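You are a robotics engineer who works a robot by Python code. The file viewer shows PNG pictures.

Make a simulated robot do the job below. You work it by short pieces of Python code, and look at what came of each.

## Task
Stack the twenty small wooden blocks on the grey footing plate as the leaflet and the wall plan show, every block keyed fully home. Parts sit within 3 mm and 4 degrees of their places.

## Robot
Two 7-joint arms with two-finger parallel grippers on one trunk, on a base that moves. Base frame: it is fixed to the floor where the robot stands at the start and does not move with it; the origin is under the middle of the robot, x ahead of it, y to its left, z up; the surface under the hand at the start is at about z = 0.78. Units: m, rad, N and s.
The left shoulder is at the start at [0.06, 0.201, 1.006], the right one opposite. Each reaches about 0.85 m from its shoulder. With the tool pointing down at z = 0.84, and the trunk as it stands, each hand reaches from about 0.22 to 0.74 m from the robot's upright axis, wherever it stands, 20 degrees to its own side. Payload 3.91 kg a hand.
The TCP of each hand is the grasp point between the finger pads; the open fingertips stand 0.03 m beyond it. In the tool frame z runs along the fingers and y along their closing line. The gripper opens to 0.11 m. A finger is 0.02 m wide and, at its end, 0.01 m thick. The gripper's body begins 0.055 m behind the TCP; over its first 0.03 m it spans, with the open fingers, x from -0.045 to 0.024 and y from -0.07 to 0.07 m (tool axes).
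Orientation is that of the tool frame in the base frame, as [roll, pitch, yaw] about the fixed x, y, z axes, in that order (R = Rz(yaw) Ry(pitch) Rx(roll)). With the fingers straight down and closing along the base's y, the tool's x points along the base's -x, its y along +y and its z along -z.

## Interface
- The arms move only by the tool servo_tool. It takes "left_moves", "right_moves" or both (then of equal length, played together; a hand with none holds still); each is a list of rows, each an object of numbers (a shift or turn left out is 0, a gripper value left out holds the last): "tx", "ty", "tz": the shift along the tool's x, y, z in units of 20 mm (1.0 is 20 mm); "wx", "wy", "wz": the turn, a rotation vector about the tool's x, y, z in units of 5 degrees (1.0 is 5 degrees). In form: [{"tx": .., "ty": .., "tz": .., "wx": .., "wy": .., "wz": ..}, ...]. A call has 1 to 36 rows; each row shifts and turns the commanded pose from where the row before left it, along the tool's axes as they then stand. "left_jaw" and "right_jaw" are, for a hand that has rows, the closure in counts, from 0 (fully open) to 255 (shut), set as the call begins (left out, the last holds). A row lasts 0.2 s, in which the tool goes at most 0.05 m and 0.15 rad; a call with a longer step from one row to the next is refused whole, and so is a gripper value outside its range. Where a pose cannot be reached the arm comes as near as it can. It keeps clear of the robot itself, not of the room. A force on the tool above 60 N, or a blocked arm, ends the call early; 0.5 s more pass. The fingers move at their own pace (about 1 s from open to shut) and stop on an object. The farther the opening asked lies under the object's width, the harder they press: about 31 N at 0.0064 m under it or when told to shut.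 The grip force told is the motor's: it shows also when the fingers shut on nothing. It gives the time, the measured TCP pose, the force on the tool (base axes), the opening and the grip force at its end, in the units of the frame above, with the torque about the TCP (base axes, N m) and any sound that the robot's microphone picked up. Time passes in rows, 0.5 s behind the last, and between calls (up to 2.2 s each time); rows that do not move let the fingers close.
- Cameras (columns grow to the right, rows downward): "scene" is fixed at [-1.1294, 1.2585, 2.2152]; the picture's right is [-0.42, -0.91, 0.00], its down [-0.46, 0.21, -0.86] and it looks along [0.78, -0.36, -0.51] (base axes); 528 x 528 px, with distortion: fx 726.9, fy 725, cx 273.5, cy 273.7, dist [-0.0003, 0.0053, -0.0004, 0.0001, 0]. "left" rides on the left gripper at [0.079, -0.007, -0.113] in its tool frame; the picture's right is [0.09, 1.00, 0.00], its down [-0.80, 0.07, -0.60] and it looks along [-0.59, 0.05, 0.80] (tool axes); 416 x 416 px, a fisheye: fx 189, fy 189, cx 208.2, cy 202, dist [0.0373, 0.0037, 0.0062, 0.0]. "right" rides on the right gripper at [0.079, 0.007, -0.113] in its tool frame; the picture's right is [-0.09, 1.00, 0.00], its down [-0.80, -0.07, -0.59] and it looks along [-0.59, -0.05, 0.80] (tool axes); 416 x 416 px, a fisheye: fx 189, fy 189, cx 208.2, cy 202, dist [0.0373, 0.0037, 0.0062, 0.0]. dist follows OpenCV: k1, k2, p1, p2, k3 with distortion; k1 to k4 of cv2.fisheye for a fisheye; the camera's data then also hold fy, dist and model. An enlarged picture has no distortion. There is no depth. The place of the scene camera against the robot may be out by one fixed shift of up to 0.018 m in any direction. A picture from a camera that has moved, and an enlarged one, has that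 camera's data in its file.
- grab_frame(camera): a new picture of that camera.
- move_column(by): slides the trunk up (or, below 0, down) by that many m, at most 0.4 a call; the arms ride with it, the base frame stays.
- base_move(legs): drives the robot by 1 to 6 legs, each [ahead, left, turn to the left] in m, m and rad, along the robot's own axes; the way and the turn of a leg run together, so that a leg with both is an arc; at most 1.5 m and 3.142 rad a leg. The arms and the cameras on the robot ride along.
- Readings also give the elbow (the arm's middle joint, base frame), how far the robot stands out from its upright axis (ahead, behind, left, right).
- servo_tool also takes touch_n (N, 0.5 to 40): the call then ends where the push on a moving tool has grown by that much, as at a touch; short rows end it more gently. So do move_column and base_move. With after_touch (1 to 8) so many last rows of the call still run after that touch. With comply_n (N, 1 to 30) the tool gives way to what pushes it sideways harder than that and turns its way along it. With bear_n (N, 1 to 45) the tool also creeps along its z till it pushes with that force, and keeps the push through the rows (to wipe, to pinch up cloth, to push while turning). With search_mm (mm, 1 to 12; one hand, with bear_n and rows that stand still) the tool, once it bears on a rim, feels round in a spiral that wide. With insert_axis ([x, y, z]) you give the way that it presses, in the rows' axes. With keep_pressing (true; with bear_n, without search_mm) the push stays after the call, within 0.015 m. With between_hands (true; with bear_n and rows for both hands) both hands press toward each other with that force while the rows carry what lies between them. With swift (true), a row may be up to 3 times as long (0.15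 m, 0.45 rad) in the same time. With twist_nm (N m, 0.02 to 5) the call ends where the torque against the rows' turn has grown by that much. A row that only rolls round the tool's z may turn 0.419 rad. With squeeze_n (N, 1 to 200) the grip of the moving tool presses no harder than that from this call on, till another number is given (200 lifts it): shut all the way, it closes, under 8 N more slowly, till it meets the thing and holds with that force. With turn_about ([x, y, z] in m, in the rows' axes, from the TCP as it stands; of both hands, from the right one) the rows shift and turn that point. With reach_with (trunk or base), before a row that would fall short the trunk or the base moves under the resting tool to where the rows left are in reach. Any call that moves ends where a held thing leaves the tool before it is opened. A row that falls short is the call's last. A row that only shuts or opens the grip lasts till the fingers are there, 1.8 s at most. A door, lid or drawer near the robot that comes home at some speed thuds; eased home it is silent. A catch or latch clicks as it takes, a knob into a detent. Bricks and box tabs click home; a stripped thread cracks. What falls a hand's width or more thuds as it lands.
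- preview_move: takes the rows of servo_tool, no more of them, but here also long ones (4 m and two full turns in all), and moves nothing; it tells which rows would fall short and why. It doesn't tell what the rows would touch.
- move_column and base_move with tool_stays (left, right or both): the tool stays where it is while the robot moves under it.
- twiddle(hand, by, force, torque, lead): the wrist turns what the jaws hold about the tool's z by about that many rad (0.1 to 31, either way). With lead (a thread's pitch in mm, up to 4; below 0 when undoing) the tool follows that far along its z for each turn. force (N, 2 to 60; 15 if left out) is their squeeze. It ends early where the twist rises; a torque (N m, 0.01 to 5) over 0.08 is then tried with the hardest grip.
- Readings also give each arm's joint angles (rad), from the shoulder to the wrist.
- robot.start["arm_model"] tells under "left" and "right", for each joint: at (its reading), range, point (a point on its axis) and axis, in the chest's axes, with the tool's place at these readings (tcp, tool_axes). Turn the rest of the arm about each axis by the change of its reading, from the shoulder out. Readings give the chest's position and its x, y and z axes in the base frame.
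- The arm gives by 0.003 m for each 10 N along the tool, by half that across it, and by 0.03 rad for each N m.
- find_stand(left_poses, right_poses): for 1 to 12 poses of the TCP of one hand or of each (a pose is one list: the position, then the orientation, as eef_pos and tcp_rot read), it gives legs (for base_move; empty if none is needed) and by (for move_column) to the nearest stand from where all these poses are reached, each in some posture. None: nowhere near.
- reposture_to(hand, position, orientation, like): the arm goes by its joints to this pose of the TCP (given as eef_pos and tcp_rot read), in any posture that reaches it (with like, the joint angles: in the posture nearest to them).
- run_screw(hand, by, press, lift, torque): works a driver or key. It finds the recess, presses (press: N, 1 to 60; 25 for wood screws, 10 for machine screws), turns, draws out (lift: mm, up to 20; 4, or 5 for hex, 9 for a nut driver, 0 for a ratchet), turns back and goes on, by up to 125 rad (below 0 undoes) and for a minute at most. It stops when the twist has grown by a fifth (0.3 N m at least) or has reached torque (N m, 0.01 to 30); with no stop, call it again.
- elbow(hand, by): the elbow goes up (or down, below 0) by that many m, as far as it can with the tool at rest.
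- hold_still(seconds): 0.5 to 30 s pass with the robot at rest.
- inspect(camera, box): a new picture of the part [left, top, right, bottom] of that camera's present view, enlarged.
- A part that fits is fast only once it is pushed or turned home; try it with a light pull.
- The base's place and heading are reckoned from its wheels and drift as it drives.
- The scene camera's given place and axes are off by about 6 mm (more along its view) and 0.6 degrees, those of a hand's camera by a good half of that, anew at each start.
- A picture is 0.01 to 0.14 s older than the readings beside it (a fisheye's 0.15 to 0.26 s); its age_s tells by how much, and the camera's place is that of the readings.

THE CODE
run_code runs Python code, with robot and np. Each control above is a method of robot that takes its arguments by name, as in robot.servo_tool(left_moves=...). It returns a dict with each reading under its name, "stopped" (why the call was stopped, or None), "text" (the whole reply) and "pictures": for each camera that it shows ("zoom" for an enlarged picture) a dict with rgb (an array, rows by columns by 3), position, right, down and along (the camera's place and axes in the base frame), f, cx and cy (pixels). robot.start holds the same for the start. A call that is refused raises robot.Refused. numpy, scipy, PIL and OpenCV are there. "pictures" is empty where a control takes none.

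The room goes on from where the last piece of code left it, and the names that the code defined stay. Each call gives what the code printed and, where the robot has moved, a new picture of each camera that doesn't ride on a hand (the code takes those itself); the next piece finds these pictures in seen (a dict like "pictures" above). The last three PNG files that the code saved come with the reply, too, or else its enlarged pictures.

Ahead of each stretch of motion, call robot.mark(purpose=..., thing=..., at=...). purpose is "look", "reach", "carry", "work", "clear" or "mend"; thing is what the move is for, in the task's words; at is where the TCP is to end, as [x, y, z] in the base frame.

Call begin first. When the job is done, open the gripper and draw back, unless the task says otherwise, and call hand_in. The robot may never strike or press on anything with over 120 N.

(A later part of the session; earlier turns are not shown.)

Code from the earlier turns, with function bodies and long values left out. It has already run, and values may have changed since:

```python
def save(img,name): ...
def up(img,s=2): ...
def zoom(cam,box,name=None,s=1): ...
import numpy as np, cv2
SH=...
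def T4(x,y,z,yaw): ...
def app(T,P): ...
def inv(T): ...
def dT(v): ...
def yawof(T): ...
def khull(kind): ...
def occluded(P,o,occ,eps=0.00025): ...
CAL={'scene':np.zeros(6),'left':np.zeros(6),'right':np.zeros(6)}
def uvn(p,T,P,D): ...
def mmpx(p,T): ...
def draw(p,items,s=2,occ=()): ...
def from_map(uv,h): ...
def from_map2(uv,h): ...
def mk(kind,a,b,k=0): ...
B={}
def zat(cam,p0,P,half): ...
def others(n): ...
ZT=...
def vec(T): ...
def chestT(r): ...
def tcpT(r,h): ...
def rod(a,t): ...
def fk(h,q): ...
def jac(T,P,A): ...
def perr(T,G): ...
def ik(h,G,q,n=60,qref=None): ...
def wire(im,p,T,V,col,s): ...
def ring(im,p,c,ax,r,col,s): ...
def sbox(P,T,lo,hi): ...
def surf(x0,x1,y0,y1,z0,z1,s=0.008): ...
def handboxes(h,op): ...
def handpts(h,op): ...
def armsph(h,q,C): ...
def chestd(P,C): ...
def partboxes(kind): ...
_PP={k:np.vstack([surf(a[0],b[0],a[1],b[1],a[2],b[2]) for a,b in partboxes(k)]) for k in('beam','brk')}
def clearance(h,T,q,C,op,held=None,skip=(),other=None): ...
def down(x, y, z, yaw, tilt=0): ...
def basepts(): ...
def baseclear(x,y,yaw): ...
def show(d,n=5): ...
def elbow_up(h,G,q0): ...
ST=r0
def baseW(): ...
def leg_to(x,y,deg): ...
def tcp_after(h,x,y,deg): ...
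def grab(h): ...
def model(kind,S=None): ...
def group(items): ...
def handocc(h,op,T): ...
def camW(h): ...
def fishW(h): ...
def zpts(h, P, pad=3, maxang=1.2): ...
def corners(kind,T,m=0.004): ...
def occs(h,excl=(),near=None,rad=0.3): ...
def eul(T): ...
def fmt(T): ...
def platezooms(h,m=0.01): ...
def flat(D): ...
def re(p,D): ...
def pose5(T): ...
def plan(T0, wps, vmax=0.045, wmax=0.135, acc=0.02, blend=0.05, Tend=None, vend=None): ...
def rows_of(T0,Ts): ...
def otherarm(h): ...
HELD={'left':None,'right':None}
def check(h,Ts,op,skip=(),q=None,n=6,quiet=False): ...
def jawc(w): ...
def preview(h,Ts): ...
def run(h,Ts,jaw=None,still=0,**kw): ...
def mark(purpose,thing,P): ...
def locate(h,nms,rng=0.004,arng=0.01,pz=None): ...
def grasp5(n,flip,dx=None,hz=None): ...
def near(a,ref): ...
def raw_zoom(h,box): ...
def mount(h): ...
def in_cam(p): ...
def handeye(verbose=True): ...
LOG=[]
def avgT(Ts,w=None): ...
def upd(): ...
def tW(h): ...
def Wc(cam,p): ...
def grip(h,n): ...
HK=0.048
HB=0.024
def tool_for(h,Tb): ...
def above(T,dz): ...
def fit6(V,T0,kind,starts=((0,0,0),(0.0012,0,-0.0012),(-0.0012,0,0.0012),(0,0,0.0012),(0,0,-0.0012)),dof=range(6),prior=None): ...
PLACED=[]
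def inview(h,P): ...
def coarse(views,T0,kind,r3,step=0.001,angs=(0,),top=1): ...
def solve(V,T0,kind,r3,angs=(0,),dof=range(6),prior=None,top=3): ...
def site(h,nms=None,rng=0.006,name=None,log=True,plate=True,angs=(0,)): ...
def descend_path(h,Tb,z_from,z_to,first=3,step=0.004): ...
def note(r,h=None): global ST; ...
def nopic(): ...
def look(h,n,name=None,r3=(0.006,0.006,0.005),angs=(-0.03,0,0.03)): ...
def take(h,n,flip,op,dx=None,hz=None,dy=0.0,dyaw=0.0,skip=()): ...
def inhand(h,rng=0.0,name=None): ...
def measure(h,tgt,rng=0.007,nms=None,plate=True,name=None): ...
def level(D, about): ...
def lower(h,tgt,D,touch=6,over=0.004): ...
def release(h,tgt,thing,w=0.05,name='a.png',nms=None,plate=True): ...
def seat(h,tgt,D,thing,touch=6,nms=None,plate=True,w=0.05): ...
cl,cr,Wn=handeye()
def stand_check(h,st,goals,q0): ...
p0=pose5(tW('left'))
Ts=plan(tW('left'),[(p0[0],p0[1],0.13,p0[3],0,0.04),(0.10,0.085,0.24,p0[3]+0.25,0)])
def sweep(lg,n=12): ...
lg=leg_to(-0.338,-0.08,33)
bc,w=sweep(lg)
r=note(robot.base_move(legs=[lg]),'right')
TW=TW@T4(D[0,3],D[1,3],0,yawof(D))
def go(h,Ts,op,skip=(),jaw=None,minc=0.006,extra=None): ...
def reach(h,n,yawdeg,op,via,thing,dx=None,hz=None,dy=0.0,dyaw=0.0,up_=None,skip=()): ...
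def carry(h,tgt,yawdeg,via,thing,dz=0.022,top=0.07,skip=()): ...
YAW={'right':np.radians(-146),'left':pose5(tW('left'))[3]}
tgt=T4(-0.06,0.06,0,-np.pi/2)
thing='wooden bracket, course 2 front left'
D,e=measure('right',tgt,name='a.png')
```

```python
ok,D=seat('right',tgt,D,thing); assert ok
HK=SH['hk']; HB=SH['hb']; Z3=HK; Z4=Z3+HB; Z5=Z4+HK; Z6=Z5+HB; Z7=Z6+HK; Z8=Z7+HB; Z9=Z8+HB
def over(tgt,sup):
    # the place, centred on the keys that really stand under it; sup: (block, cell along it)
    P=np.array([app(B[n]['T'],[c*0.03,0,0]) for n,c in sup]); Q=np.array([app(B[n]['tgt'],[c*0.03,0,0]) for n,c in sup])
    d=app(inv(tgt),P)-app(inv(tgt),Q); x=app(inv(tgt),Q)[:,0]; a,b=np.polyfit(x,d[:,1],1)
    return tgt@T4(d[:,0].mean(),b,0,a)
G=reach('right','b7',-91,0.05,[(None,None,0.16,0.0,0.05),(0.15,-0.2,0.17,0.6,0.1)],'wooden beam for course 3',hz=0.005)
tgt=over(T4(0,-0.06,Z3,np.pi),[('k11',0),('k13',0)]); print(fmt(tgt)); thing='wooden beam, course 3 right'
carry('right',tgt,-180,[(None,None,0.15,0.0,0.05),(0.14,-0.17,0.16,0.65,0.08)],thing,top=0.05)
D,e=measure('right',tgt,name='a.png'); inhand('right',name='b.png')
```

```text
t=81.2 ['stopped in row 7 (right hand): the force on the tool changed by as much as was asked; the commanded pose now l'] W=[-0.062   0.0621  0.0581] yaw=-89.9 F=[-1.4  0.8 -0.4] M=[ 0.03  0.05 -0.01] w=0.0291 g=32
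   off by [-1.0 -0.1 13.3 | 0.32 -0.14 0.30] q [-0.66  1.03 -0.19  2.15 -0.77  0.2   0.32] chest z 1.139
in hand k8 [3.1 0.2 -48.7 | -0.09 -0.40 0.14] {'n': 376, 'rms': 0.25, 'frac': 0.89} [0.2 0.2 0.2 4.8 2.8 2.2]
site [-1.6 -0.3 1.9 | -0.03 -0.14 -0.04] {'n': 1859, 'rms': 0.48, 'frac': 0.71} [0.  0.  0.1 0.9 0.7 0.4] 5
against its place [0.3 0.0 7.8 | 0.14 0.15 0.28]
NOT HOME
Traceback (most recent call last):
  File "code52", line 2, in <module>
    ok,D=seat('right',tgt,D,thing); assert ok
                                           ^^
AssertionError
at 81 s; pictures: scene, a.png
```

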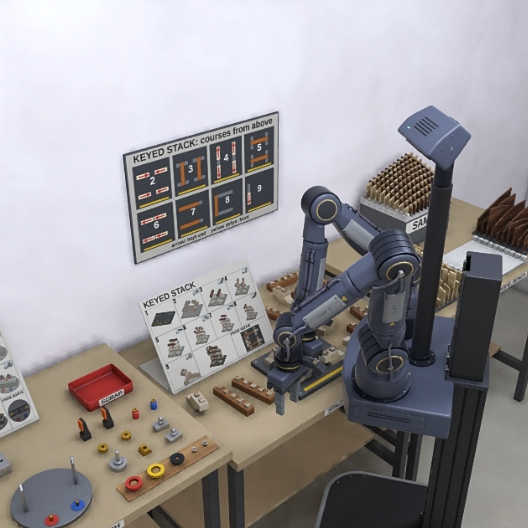

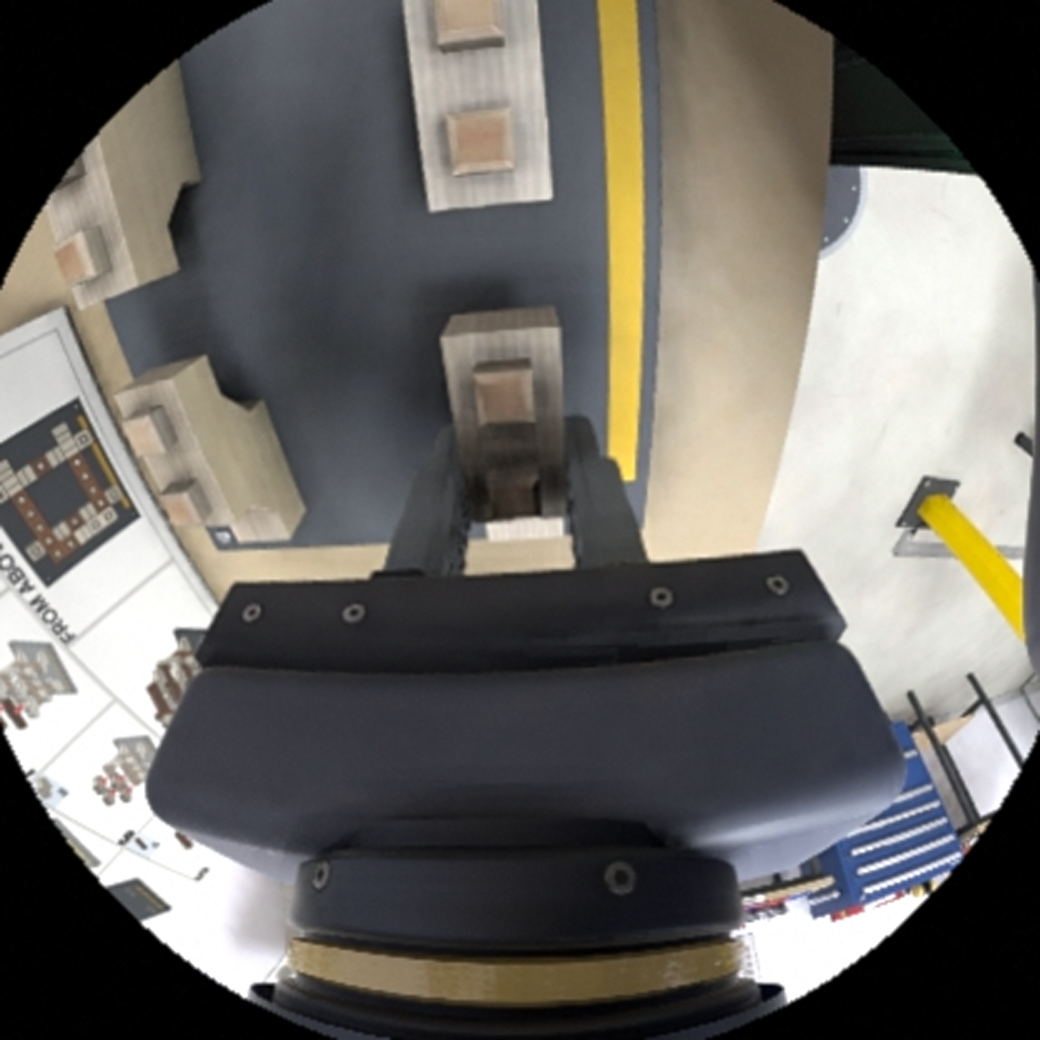

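```python
def push(h,tgt,D,e,touch=12,over=0.005,corr=0.5):
    Tb=D@tgt; T0=Tb@e; v=vec(e); n=max(2,int(np.ceil((e[2,3]+over)/0.003))); Ts=[]
    for k,z in enumerate(np.linspace(e[2,3],-over,n+1)[1:]):
        u=v*(1-corr); u[2]=z; Ts.append(tool_for(h,Tb@dT(u)))
    return run(h,Ts,still=1,touch_n=touch)
def home(e): return e[2,3]<0.0009 and np.abs(e[:2,3]).max()<0.0016 and np.abs(eul(e)).max()<1.5
def seat(h,tgt,D,thing,touch=12,nms=None,plate=True,w=0.05,e=None,over=0.005):
    r=lower(h,tgt,D,touch,over) if e is None else push(h,tgt,D,e,touch,over)
    D,e=measure(h,tgt,rng=0.005,nms=nms,plate=plate)
    if home(e): release(h,tgt,thing,nms=nms,plate=plate,w=w); return True,D,e
    print('NOT HOME'); save(up(grab(h)['rgb'],2.5),'a.png'); return False,D,e
e=inv(D@tgt)@B['k8']['T']
mark('work','press the wooden bracket home',tool_for('right',tgt)[:3,3])
ok,D,e=seat('right',tgt,D,thing,e=e)
```

```text
t=83.0 ['stopped in row 6 (right hand): the force on the tool changed by as much as was asked; the commanded pose now l'] W=[-0.0614  0.0633  0.0502] yaw=-90.0 F=[-1.7  1.  -0.1] M=[0.02 0.1  0.  ] w=0.0291 g=31
   off by [0.5 1.0 4.8 | -0.17 0.36 0.01] q [-0.65  1.05 -0.19  2.14 -0.77  0.19  0.32] chest z 1.139
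in hand k8 [3.1 0.1 -48.6 | -0.14 -0.39 0.13] {'n': 369, 'rms': 0.25, 'frac': 0.87} [0.2 0.2 0.2 4.8 2.9 2.2]
site [-1.4 0.7 1.4 | 0.04 -0.06 0.06] {'n': 1779, 'rms': 0.5, 'frac': 0.71} [0.  0.1 0.1 1.1 0.7 0.5] 5
against its place [0.2 0.1 0.1 | -0.26 -0.16 0.04]
t=83.7 [] W=[-0.061   0.0622  0.0491] yaw=-90.0 F=[0.  0.7 0.4] M=[0.   0.01 0.01] w=0.0501 g=0
site [-1.3 -0.2 0.8 | -0.08 -0.20 0.03] {'n': 1742, 'rms': 0.5, 'frac': 0.7} [0.  0.1 0.1 1.  0.7 0.4] 5
SEATED k8 [0.3 0.0 0.2 | -0.19 -0.03 0.05] {'n': 410, 'rms': 0.27, 'frac': 0.84}
at 84 s; pictures: scene, a.png
```

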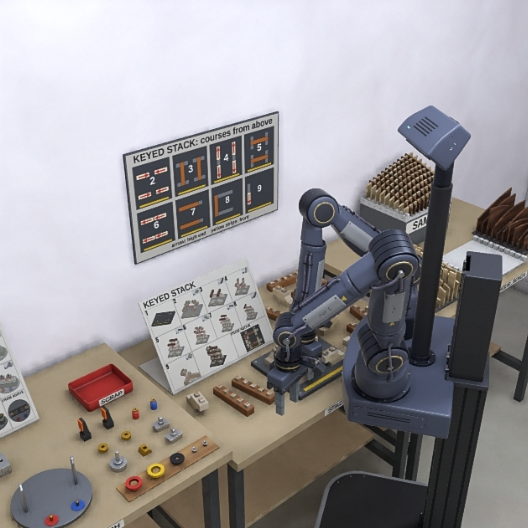

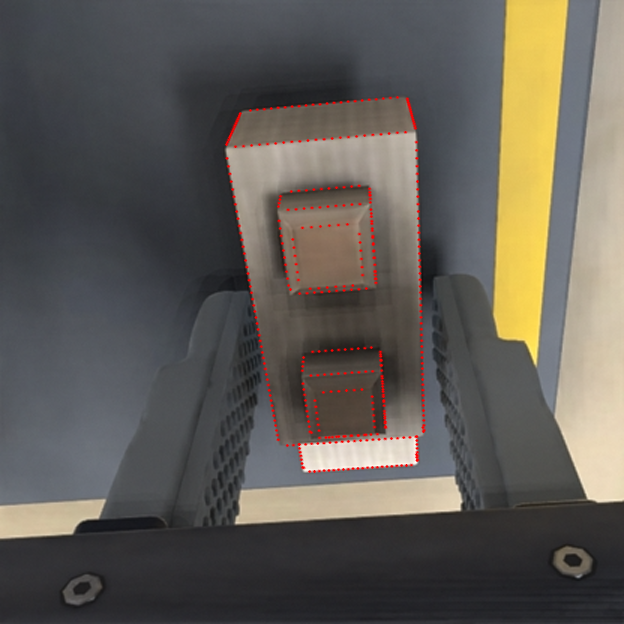

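```python
HK=SH['hk']; HB=SH['hb']; Z3=HK; Z4=Z3+HB; Z5=Z4+HK; Z6=Z5+HB; Z7=Z6+HK; Z8=Z7+HB; Z9=Z8+HB
def over(tgt,sup):
    # the place, centred on the keys that really stand under it; sup: (block, cell along it)
    P=np.array([app(B[n]['T'],[c*0.03,0,0]) for n,c in sup]); Q=np.array([app(B[n]['tgt'],[c*0.03,0,0]) for n,c in sup])
    d=app(inv(tgt),P)-app(inv(tgt),Q); x=app(inv(tgt),Q)[:,0]; a,b=np.polyfit(x,d[:,1],1)
    return tgt@T4(d[:,0].mean(),b,0,a)
G=reach('right','b7',-91,0.05,[(None,None,0.16,0.0,0.05),(0.15,-0.2,0.17,0.6,0.1)],'wooden beam for course 3',hz=0.005)
tgt=over(T4(0,-0.06,Z3,np.pi),[('k11',0),('k13',0)]); print(fmt(tgt)); thing='wooden beam, course 3 right'
carry('right',tgt,-180,[(None,None,0.15,0.0,0.05),(0.14,-0.17,0.16,0.65,0.08)],thing,top=0.05)
D,e=measure('right',tgt,name='a.png'); G=inhand('right',name='b.png')
```

```text
check rows=18 ikerr=0.0000 lim=0.36 q=[ 0.8   0.82  0.01  1.36 -0.38  0.75 -1.51] :: tip+/k8 10, tip+/b7 21, tip+/keys 28, tip-/b7 28, tip-/plate 32, tip+/k6 45, tip-/table 50
t=88.5 [] W=[ 0.3091 -0.3204  0.0645] yaw=-91.5 F=[ 0.1 -1.2  0.4] M=[-0.02 -0.02  0.01] w=0.0501 g=0
   off by [-1.8 -0.4 0.3 | 0.02 0.13 -0.16] q [ 0.79  0.81 -0.01  1.37 -0.36  0.74 -1.52] chest z 1.139
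b7 map [310.9 -320.0 -17.8 | 0.00 0.00 -91.36] seen [309.5 -319.7 -16.2 | 0.00 0.00 -91.26] {'n': 836, 'rms': 0.29, 'frac': 0.84}
check rows=4 ikerr=0.0000 lim=1.13 q=[ 0.8   0.93 -0.02  1.32 -0.37  0.67 -1.52] :: tip+/table 5, tip-/table 10, tip-/b7 10, tip+/k6 33, fin+/k6 34, fin-/b6 42
t=89.7 [] W=[ 0.3085 -0.3192  0.0194] yaw=-91.5 F=[ 0.3  0.5 -0.5] M=[ 0.01 -0.03 -0.01] w=0.0501 g=0
   off by [-2.4 0.8 2.1 | -0.00 0.16 -0.25] q [ 0.8   0.92 -0.02  1.33 -0.37  0.67 -1.51] chest z 1.139
t=90.9 [] W=[ 0.3102 -0.3185  0.0195] yaw=-91.1 F=[-0.2  0.7  0.6] M=[-0.    0.03  0.02] w=0.0289 g=32
in hand b7 [0.2 0.1 -35.8 | -0.31 -0.02 -0.13] {'n': 566, 'rms': 0.23, 'frac': 0.8} [0.1 0.2 0.2 6.7 3.5 1.1]
[0.2 -59.8 47.5 | 0.00 0.00 -179.89]
check rows=18 ikerr=0.0000 lim=0.27 q=[-0.52  0.73 -0.47  2.38 -0.3   0.15  1.01] :: held/k11 12, held/k13 12, held/k9 23, held/k6 32, cam/chest 52, fin-/b6 55, held/rbench 56
t=95.7 [] W=[-0.0009 -0.0596  0.1029] yaw=-179.7 F=[-0.4 -0.3 -0.5] M=[-0.01  0.03 -0.01] w=0.0289 g=31
   off by [-1.2 -0.1 -2.4 | -0.01 -0.30 0.02] q [-0.53  0.74 -0.49  2.4  -0.28  0.13  1.  ] chest z 1.139
in hand b7 [0.3 0.2 -35.9 | -0.09 -0.19 -0.10] {'n': 586, 'rms': 0.25, 'frac': 0.87} [0.1 0.2 0.1 6.5 2.9 1.1]
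site [0.1 -1.6 1.4 | -0.03 -0.01 0.05] {'n': 2358, 'rms': 0.37, 'frac': 0.8} [0.  0.1 0.1 1.4 0.9 0.4] 5
against its place [1.2 -1.4 18.0 | 0.20 0.11 0.00]
in hand b7 [0.3 0.2 -35.9 | -0.07 -0.16 -0.05] {'n': 587, 'rms': 0.26, 'frac': 0.87} [0.1 0.2 0.1 6.5 2.9 1.1]
at 96 s; pictures: scene, a.png, b.png
```

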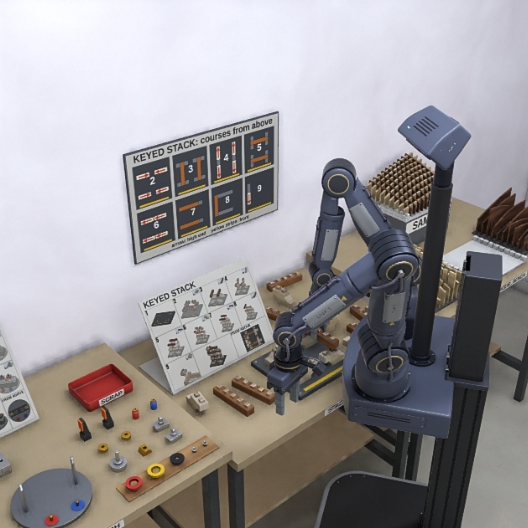

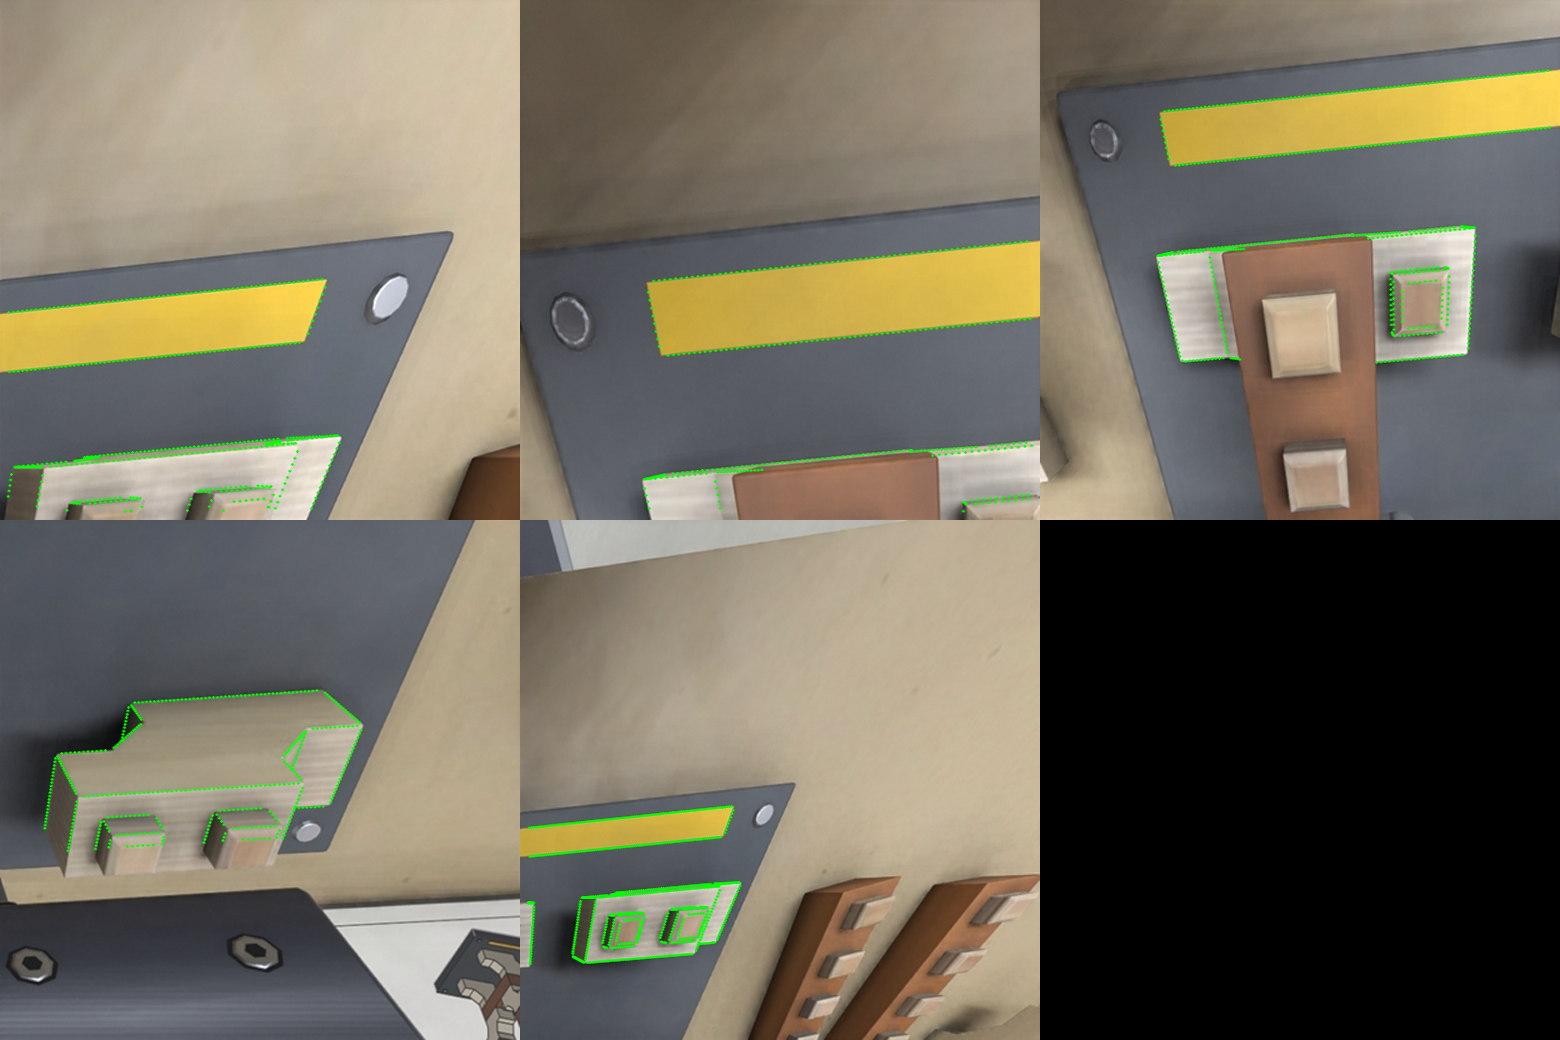

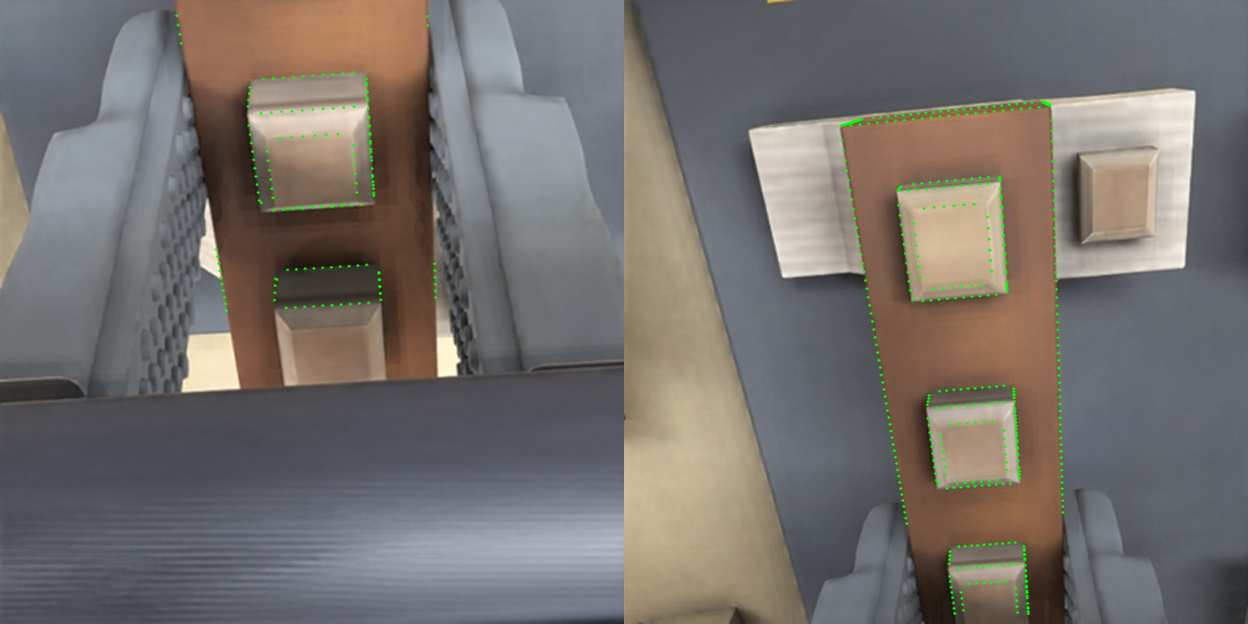

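```python
ok,D,e=seat('right',tgt,D,thing)
```

```text
t=98.2 ['stopped in row 10 (right hand): the force on the tool changed by as much as was asked; the commanded pose now '] W=[ 0.0008 -0.0621  0.0848] yaw=-179.8 F=[-0.2 -0.9 -0.9] M=[0.   0.04 0.01] w=0.0289 g=30
   off by [0.3 -0.9 5.0 | -0.26 -0.13 0.01] q [-0.49  0.81 -0.48  2.38 -0.27  0.06  0.99] chest z 1.139
in hand b7 [0.3 0.2 -35.9 | -0.09 -0.27 -0.11] {'n': 588, 'rms': 0.26, 'frac': 0.87} [0.1 0.2 0.1 6.6 3.2 1.1]
site [0.6 -2.7 0.6 | 0.06 0.01 0.04] {'n': 2488, 'rms': 0.39, 'frac': 0.79} [0.  0.1 0.2 1.7 1.  0.4] 5
against its place [0.1 -0.1 0.8 | 0.32 0.04 -0.04]
t=98.7 [] W=[ 0.0018 -0.0621  0.0849] yaw=-179.8 F=[ 0.3 -0.3  0.4] M=[-0.01 -0.02 -0.01] w=0.0501 g=0
site [1.2 -2.3 0.8 | 0.08 0.04 0.07] {'n': 2500, 'rms': 0.38, 'frac': 0.78} [0.  0.1 0.1 1.3 0.8 0.4] 6
SEATED b7 [-0.0 -0.1 0.6 | -0.14 0.08 0.01] {'n': 675, 'rms': 0.28, 'frac': 0.84}
at 99 s; pictures: scene, a.png
```

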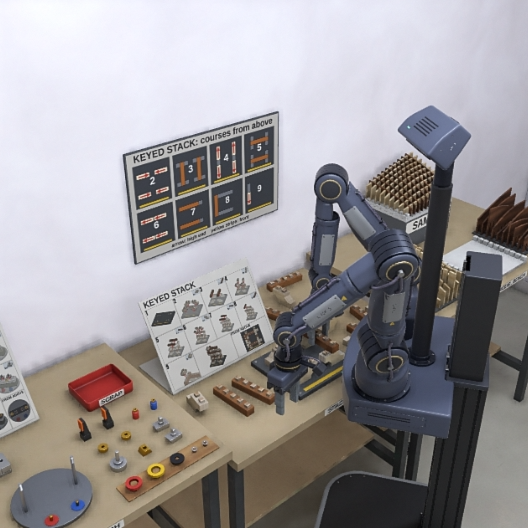

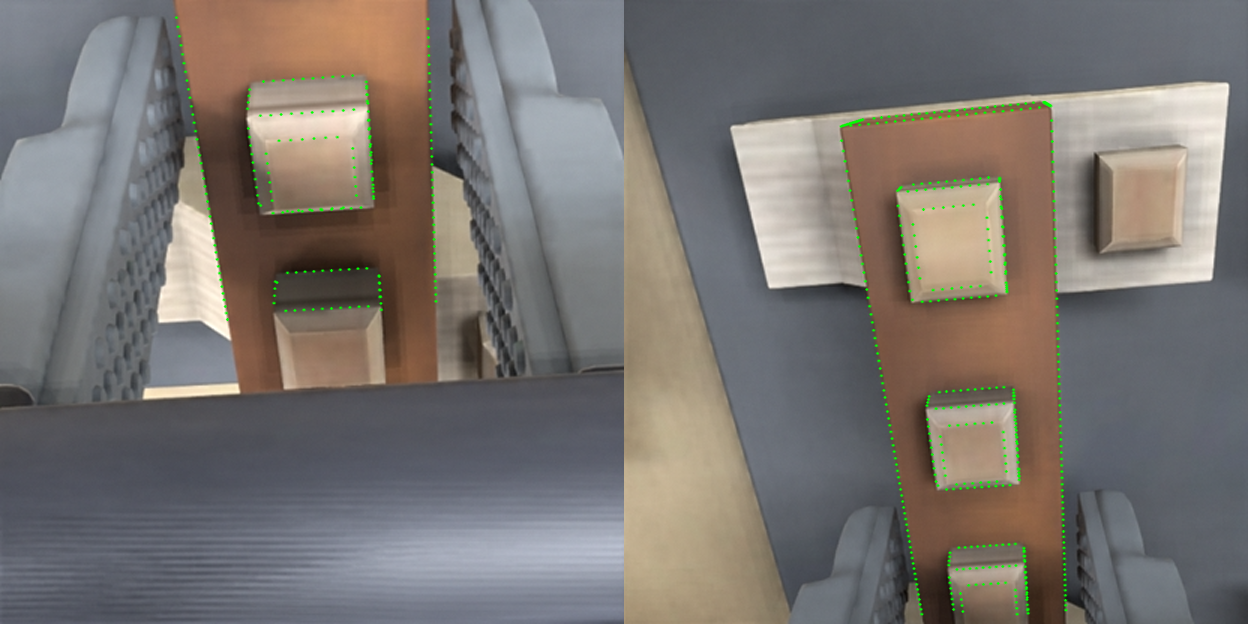

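```python
for n in PLACED:
    B[n]['T'][2,3]+= 0.00025 if B[n]['kind']=='brk' else 0.0006
def over(tgt,sup):
    P=np.array([app(B[n]['T'],[c*0.03,0,HK if B[n]['kind']=='brk' else HB]) for n,c in sup]); q=app(inv(tgt),P); x=np.round(q[:,0]/0.03)*0.03
    assert np.abs(q[:,0]-x).max()<0.003 and np.abs(q[:,1:]).max()<0.005,q
    a,b=np.polyfit(x,q[:,1],1); return tgt@T4((q[:,0]-x).mean(),b,q[:,2].mean()+0.00025,a)
_release=release
def release(h,tgt,thing,**kw):
    n=HELD[h][0]; e=_release(h,tgt,thing,**kw); B[n]['T'][2,3]+=0.5*np.clip(e[2,3],-0.0006,0.0006); return e
print(B['b6']['T'][:3,1])
G=reach('right','b6',-95,0.06,[(None,None,0.19,0.0,0.05),(0.25,-0.25,0.18,0.85,0.08)],'wooden beam for course 3',hz=0.005,dy=-0.009,dyaw=np.radians(2))
tgt=over(T4(0,0.06,Z3,np.pi),[('k10',0),('k8',0)]); print(fmt(tgt)); thing='wooden beam, course 3 left'
carry('right',tgt,-180,[(0.39,None,0.16,0.0,0.05),(0.12,-0.16,0.18,0.65,0.08)],thing,top=0.05,dz=0.024)
D,e=measure('right',tgt,name='a.png')
```

```text
[ 0.9961 -0.0882  0.    ]
check rows=19 ikerr=0.0000 lim=0.26 q=[ 0.67  1.06 -0.11  0.86 -0.21  1.   -1.56] :: body/wall 12, tip-/b7 15, tip-/b6 19, tip+/b7 23, wrist/board 26, flange/board 26, tip+/k11 36
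t=103.5 [] W=[ 0.4032 -0.2922  0.0622] yaw=-93.0 F=[0.8 0.2 1.4] M=[ 0.04 -0.   -0.03] w=0.0599 g=0
   off by [0.5 -1.5 -2.1 | 0.12 0.10 0.03] q [ 0.67  1.05 -0.1   0.87 -0.21  1.   -1.56] chest z 1.139
b6 map [411.7 -291.5 -17.8 | 0.00 0.00 -95.06] seen [409.8 -290.1 -17.7 | 0.00 0.00 -95.41] {'n': 819, 'rms': 0.29, 'frac': 0.84}
check rows=4 ikerr=0.0000 lim=0.78 q=[ 0.69  1.15 -0.1   0.82 -0.21  0.95 -1.55] :: tip+/table 5, tip-/b6 6, body/wall 10, tip-/table 10, wrist/board 24, body/k9 41
t=104.8 [] W=[ 0.3998 -0.2892  0.0189] yaw=-93.5 F=[-0.2  0.9 -0.6] M=[0.02 0.   0.02] w=0.0599 g=0
   off by [-3.0 1.4 1.7 | 0.12 0.26 -0.08] q [ 0.69  1.14 -0.1   0.84 -0.21  0.94 -1.55] chest z 1.139
t=105.7 [] W=[ 0.4005 -0.288   0.019 ] yaw=-93.6 F=[ 1.  -0.3  0.3] M=[-0.03 -0.01  0.03] w=0.0287 g=31
in hand b6 [1.7 0.0 -35.8 | -0.13 0.31 -0.08] {'n': 584, 'rms': 0.21, 'frac': 0.83} [0.1 0.2 0.2 6.5 3.2 1.1]
[0.1 59.8 48.0 | 0.00 0.00 -179.93]
check rows=19 ikerr=0.0000 lim=0.44 q=[-0.71  0.88 -0.41  2.07 -0.02  0.39  1.01] :: held/k10 14, held/k8 14, body/wall 15, held/k9 22, body/board 31, wrist/board 32, flange/board 34
t=110.5 [] W=[-0.0009  0.0563  0.1095] yaw=-179.3 F=[ 1.2 -0.5 -0.7] M=[-0.01  0.    0.03] w=0.0287 g=30
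   off by [-2.9 -3.7 1.6 | 0.18 -0.02 0.54] q [-0.71  0.87 -0.42  2.09  0.    0.37  0.97] chest z 1.140
in hand b6 [1.7 0.2 -36.2 | -0.06 0.14 -0.05] {'n': 605, 'rms': 0.25, 'frac': 0.86} [0.1 0.2 0.2 6.7 3.6 1.1]
site [0.8 -2.9 1.3 | 0.01 0.07 0.01] {'n': 4430, 'rms': 0.32, 'frac': 0.79} [0.  0.1 0.1 1.2 0.5 0.3] 7
against its place [3.8 0.8 23.9 | -0.10 -0.08 0.56]
at 111 s; pictures: scene, a.png
```

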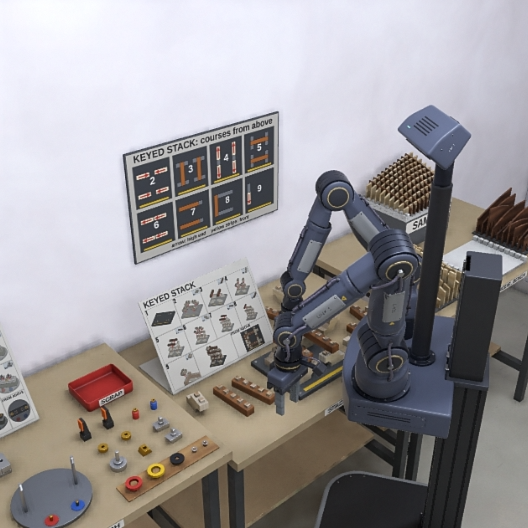

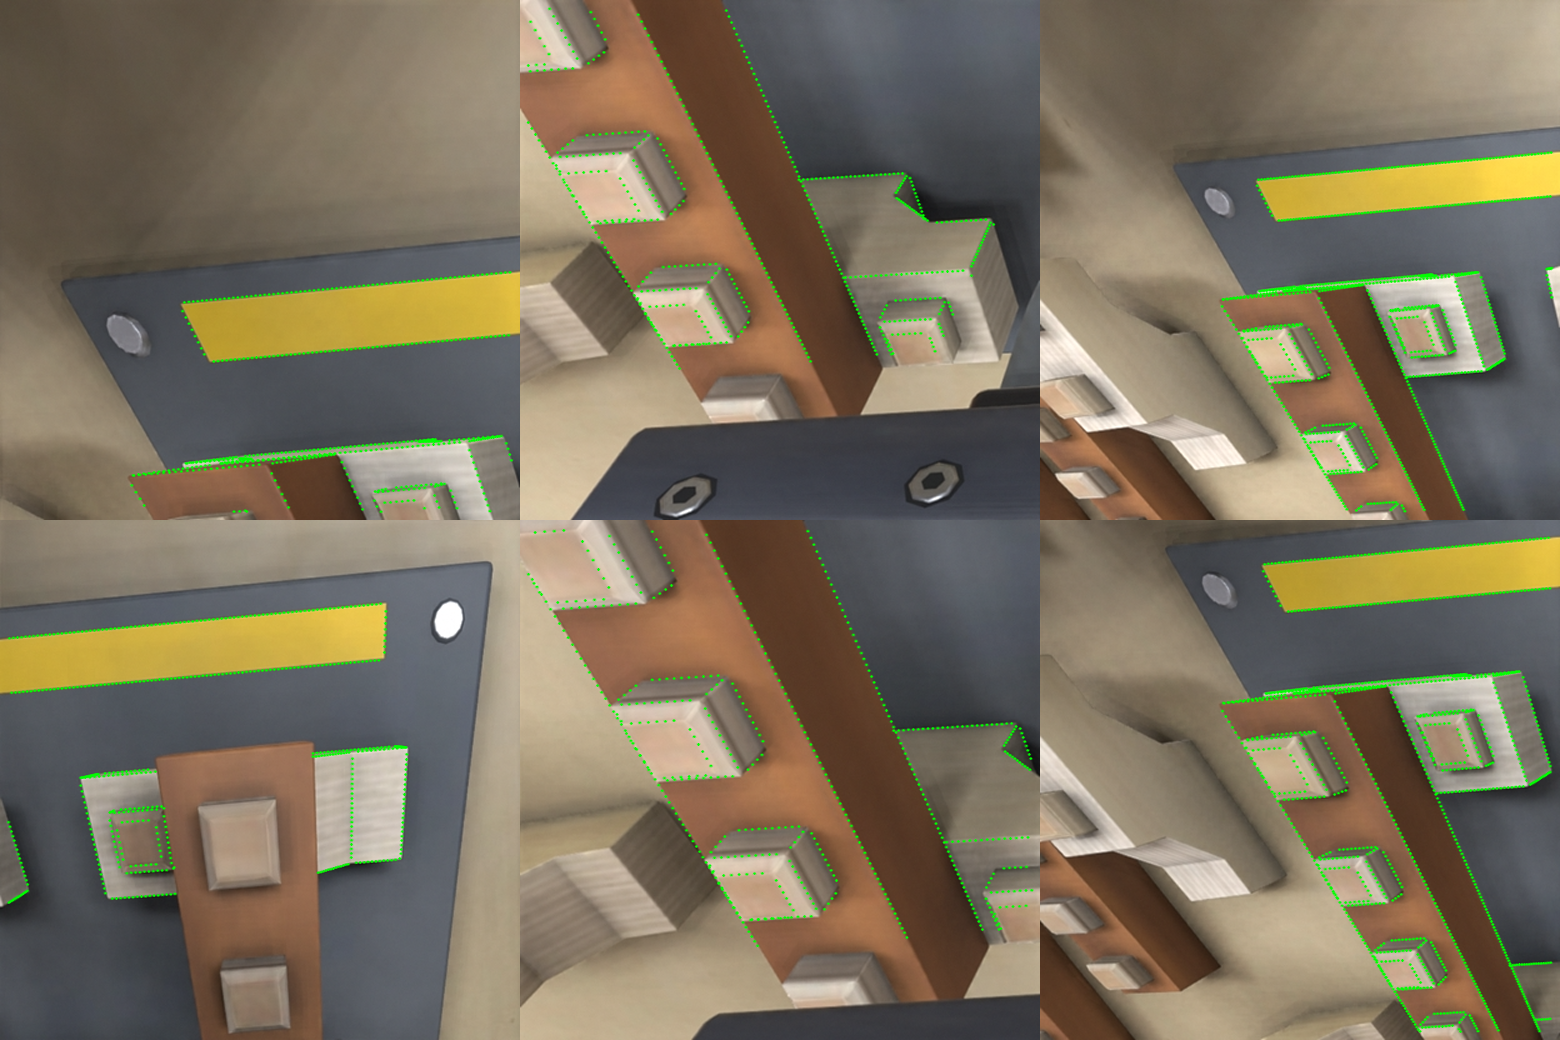

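```python
ok,D,e=seat('right',tgt,D,thing); assert ok
def cell(n,P):  # which key of block n lies under the point P
    return int(round(app(inv(B[n]['T']),np.asarray(P,float))[0]/0.03))
def place_brk(x,y,z,deg,n):
    T=T4(x,y,z,np.radians(deg)); return over(T,[(n,cell(n,app(T,[c,0,0]))) for c in(0,-0.03)])
print(B['k12']['T'][:3,1])
G=reach('right','k12',-84,0.06,[(None,None,0.2,0.0,0.05),(0.2,-0.15,0.2,0.7,0.08)],'wooden bracket for course 4',hz=0.015,dy=0.009,dyaw=np.radians(-3))
tgt=place_brk(0.06,0.06,Z4,0,'b6'); print(fmt(tgt)); thing='wooden bracket, course 4 back left'
carry('right',tgt,-180,[(0.39,-0.115,0.17,0.0,0.05),(0.16,-0.13,0.21,0.65,0.07)],thing,top=0.05,dz=0.024)
D,e=measure('right',tgt,name='b.png')
```

```text
t=112.5 ['stopped in row 8 (right hand): the force on the tool changed by as much as was asked; the commanded pose now l'] W=[0.0043 0.058  0.0937] yaw=179.8 F=[-0.6 -0.2 -0.2] M=[0.02 0.05 0.01] w=0.0287 g=31
   off by [1.5 0.9 13.1 | 0.05 0.08 -0.30] q [-0.68  0.92 -0.41  2.07  0.01  0.33  0.97] chest z 1.140
in hand b6 [1.8 0.2 -36.5 | 0.02 -0.25 -0.04] {'n': 599, 'rms': 0.25, 'frac': 0.84} [0.1 0.2 0.2 6.4 3.2 1. ]
site [-0.3 -2.5 1.4 | -0.12 0.08 -0.09] {'n': 4200, 'rms': 0.34, 'frac': 0.77} [0.  0.1 0.1 1.2 0.5 0.3] 7
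against its place [-2.3 -0.4 7.9 | -0.09 -0.46 -0.20]
NOT HOME
Traceback (most recent call last):
  File "code57", line 2, in <module>
    ok,D,e=seat('right',tgt,D,thing); assert ok
                                             ^^
AssertionError
at 113 s; pictures: scene, a.png
```

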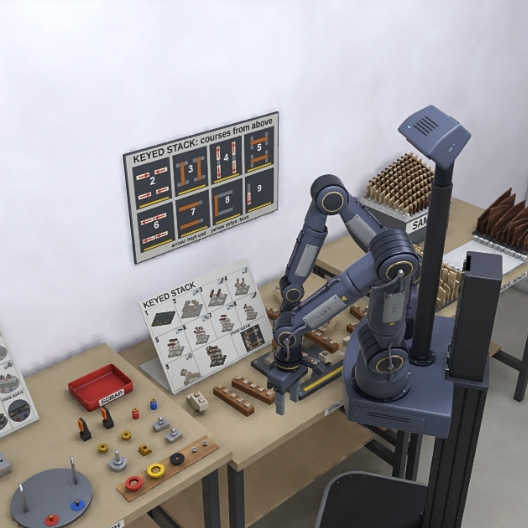

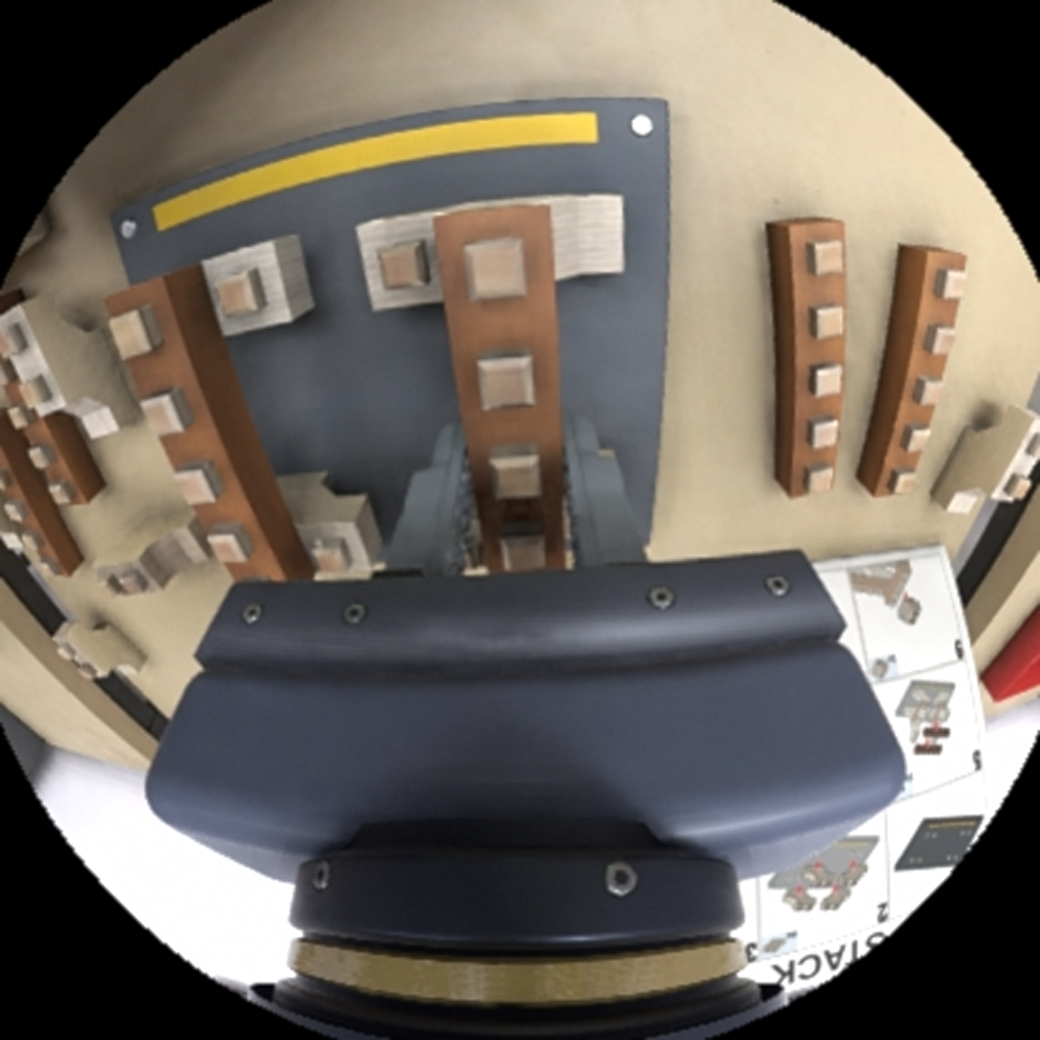

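```python
def survey(h,D,nms,quiet=False):
    out={}
    for n in nms:
        kind=B[n]['kind']; T0=D@B[n]['T']
        oc=handocc(h,ST[h+'_grip_width'],tW(h))+[((D@b['T'] if not(HELD[h] and HELD[h][0]==m) else b['T']),khull(b['kind'])) for m,b in B.items() if m!=n and np.linalg.norm(b['T'][:2,3])<0.15]
        ps=[]
        for P in ([app(T0,surf(-0.046,0.046,-0.016,0.016,0.001,0.058))] if kind=='brk' else [app(T0,surf(a,b,-0.016,0.016,0.001,0.034)) for a,b in((-0.076,0),(0,0.076))]):
            ok=inview(h,P); ok[ok]=~occluded(P[ok],camW(h)[:3,3],oc+[(T0,khull(kind))])
            if ok.sum()>=8: ps.append(zpts(h,P[ok],pad=6))
        if not ps: continue
        T,info=fit6([(p,oc) for p in ps],T0,kind,prior=[.003]*3+[.03]*3)
        e=inv(D@B[n].get('tgt',B[n]['T']))@T; out[n]=(e,info); print(n,fmt(e),{k:v for k,v in info.items() if k!='sd'},(info['sd']*1000).round(1))
    return out
o=survey('right',D,['k8','k13','k11','b7'])
for t_,h,a,b,c in LOG[-6:]:
    if h=='right': print(round(t_,1),fmt(inv(TW)@a),fmt(inv(TW)@b),fmt(inv(TW)@c))
nopic()
```

```text
k8 [-0.2 -0.2 0.5 | -0.34 0.47 -0.02] {'n': 354, 'rms': 0.2, 'frac': 0.73} [ 0.3  0.1  0.7  3.3 11.   3.5]
k13 [0.3 0.6 1.0 | 0.59 0.16 0.01] {'n': 426, 'rms': 0.13, 'frac': 1.06} [ 0.9  0.2  1.6  5.6 17.1  3.5]
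k11 [0.7 0.3 1.4 | -0.43 0.10 0.29] {'n': 214, 'rms': 0.1, 'frac': 1.26} [1.  1.  1.8 9.1 4.5 7.3]
b7 [-0.1 0.0 0.6 | 0.27 0.04 0.03] {'n': 1029, 'rms': 0.26, 'frac': 0.85} [0.1 0.2 0.2 3.1 4.  3.4]
105.7 [400.2 -287.3 18.8 | -179.91 -0.17 -93.57] [400.9 -288.6 19.2 | 179.98 -0.08 -93.57] [400.0 -291.0 19.1 | -179.84 -0.11 -93.49]
110.5 [-1.2 57.4 108.1 | 179.97 -0.29 -179.29] [-0.7 55.1 110.8 | 179.93 -0.30 -179.33] [0.2 55.8 110.1 | 179.87 -0.18 -179.35]
112.5 [4.8 58.4 94.0 | -179.91 -0.29 179.85] [3.8 57.7 93.4 | 179.91 -0.30 179.80] [3.7 57.0 94.2 | 179.93 -0.25 179.93]
at 113 s; pictures: none, as the robot has not moved
```

```python
def push(h,tgt,D,e,touch=12,over=0.005,corr=1.0):
    Tb=D@tgt; v=vec(e); z0=e[2,3]; u=v*(1-corr); n=max(2,int(np.ceil((z0+over)/0.003)))
    Ts=[tool_for(h,Tb@dT(np.r_[u[:2],z,u[3:]])) for z in np.r_[z0,np.linspace(z0,-over,n+1)[1:]]]
    return run(h,Ts,still=1,touch_n=touch)
def go(h,Ts,op,skip=(),jaw=None,minc=0.006):
    w,q,er=check(h,Ts,op,skip=skip,n=7)
    pv=preview(h,Ts)['text']
    if not pv.startswith('every'): print(pv)
    assert len(Ts)<=34 and er<1e-3 and (not w or min(w.values())>minc) and pv.startswith('every'),'path not clear'
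    return run(h,Ts,jaw=jaw,still=2)
D,e=measure('right',tgt)
mark('work','press the wooden beam home',tool_for('right',tgt)[:3,3])
ok,D,e=seat('right',tgt,D,thing,e=e)
```

```text
in hand b6 [1.8 0.2 -36.6 | -0.04 -0.27 -0.06] {'n': 597, 'rms': 0.25, 'frac': 0.84} [0.1 0.2 0.2 6.3 3.  1. ]
site [-0.3 -2.5 1.4 | -0.12 0.08 -0.09] {'n': 4204, 'rms': 0.34, 'frac': 0.77} [0.  0.1 0.1 1.2 0.5 0.3] 7
against its place [-2.4 -0.5 7.8 | -0.16 -0.48 -0.21]
t=114.5 ['stopped in row 7 (right hand): the force on the tool changed by as much as was asked; the commanded pose now l'] W=[0.0025 0.0586 0.0841] yaw=-180.0 F=[-1.2  1.5 -1.2] M=[0.01 0.03 0.01] w=0.0287 g=31
   off by [0.9 0.9 3.2 | 0.17 0.05 -0.00] q [-0.68  0.95 -0.4   2.07  0.02  0.3   0.97] chest z 1.140
in hand b6 [1.8 0.2 -36.6 | -0.07 -0.34 -0.03] {'n': 603, 'rms': 0.25, 'frac': 0.86} [0.1 0.2 0.2 6.2 2.9 1. ]
site [0.3 -1.3 -0.3 | -0.02 -0.14 0.01] {'n': 4553, 'rms': 0.33, 'frac': 0.81} [0.  0.1 0.1 1.2 0.5 0.3] 7
against its place [-0.5 0.1 -0.2 | -0.10 -0.34 -0.07]
t=115.5 [] W=[0.0022 0.0589 0.0836] yaw=-180.0 F=[-0.1 -0.2  0.4] M=[ 0.01 -0.01  0.  ] w=0.0498 g=0
site [0.4 -1.2 -0.2 | 0.00 -0.01 0.00] {'n': 4469, 'rms': 0.33, 'frac': 0.8} [0.  0.1 0.1 1.2 0.6 0.3] 7
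SEATED b6 [-0.2 -0.0 -0.2 | -0.28 -0.18 -0.04] {'n': 679, 'rms': 0.25, 'frac': 0.88}
at 116 s; pictures: scene, a.png
```

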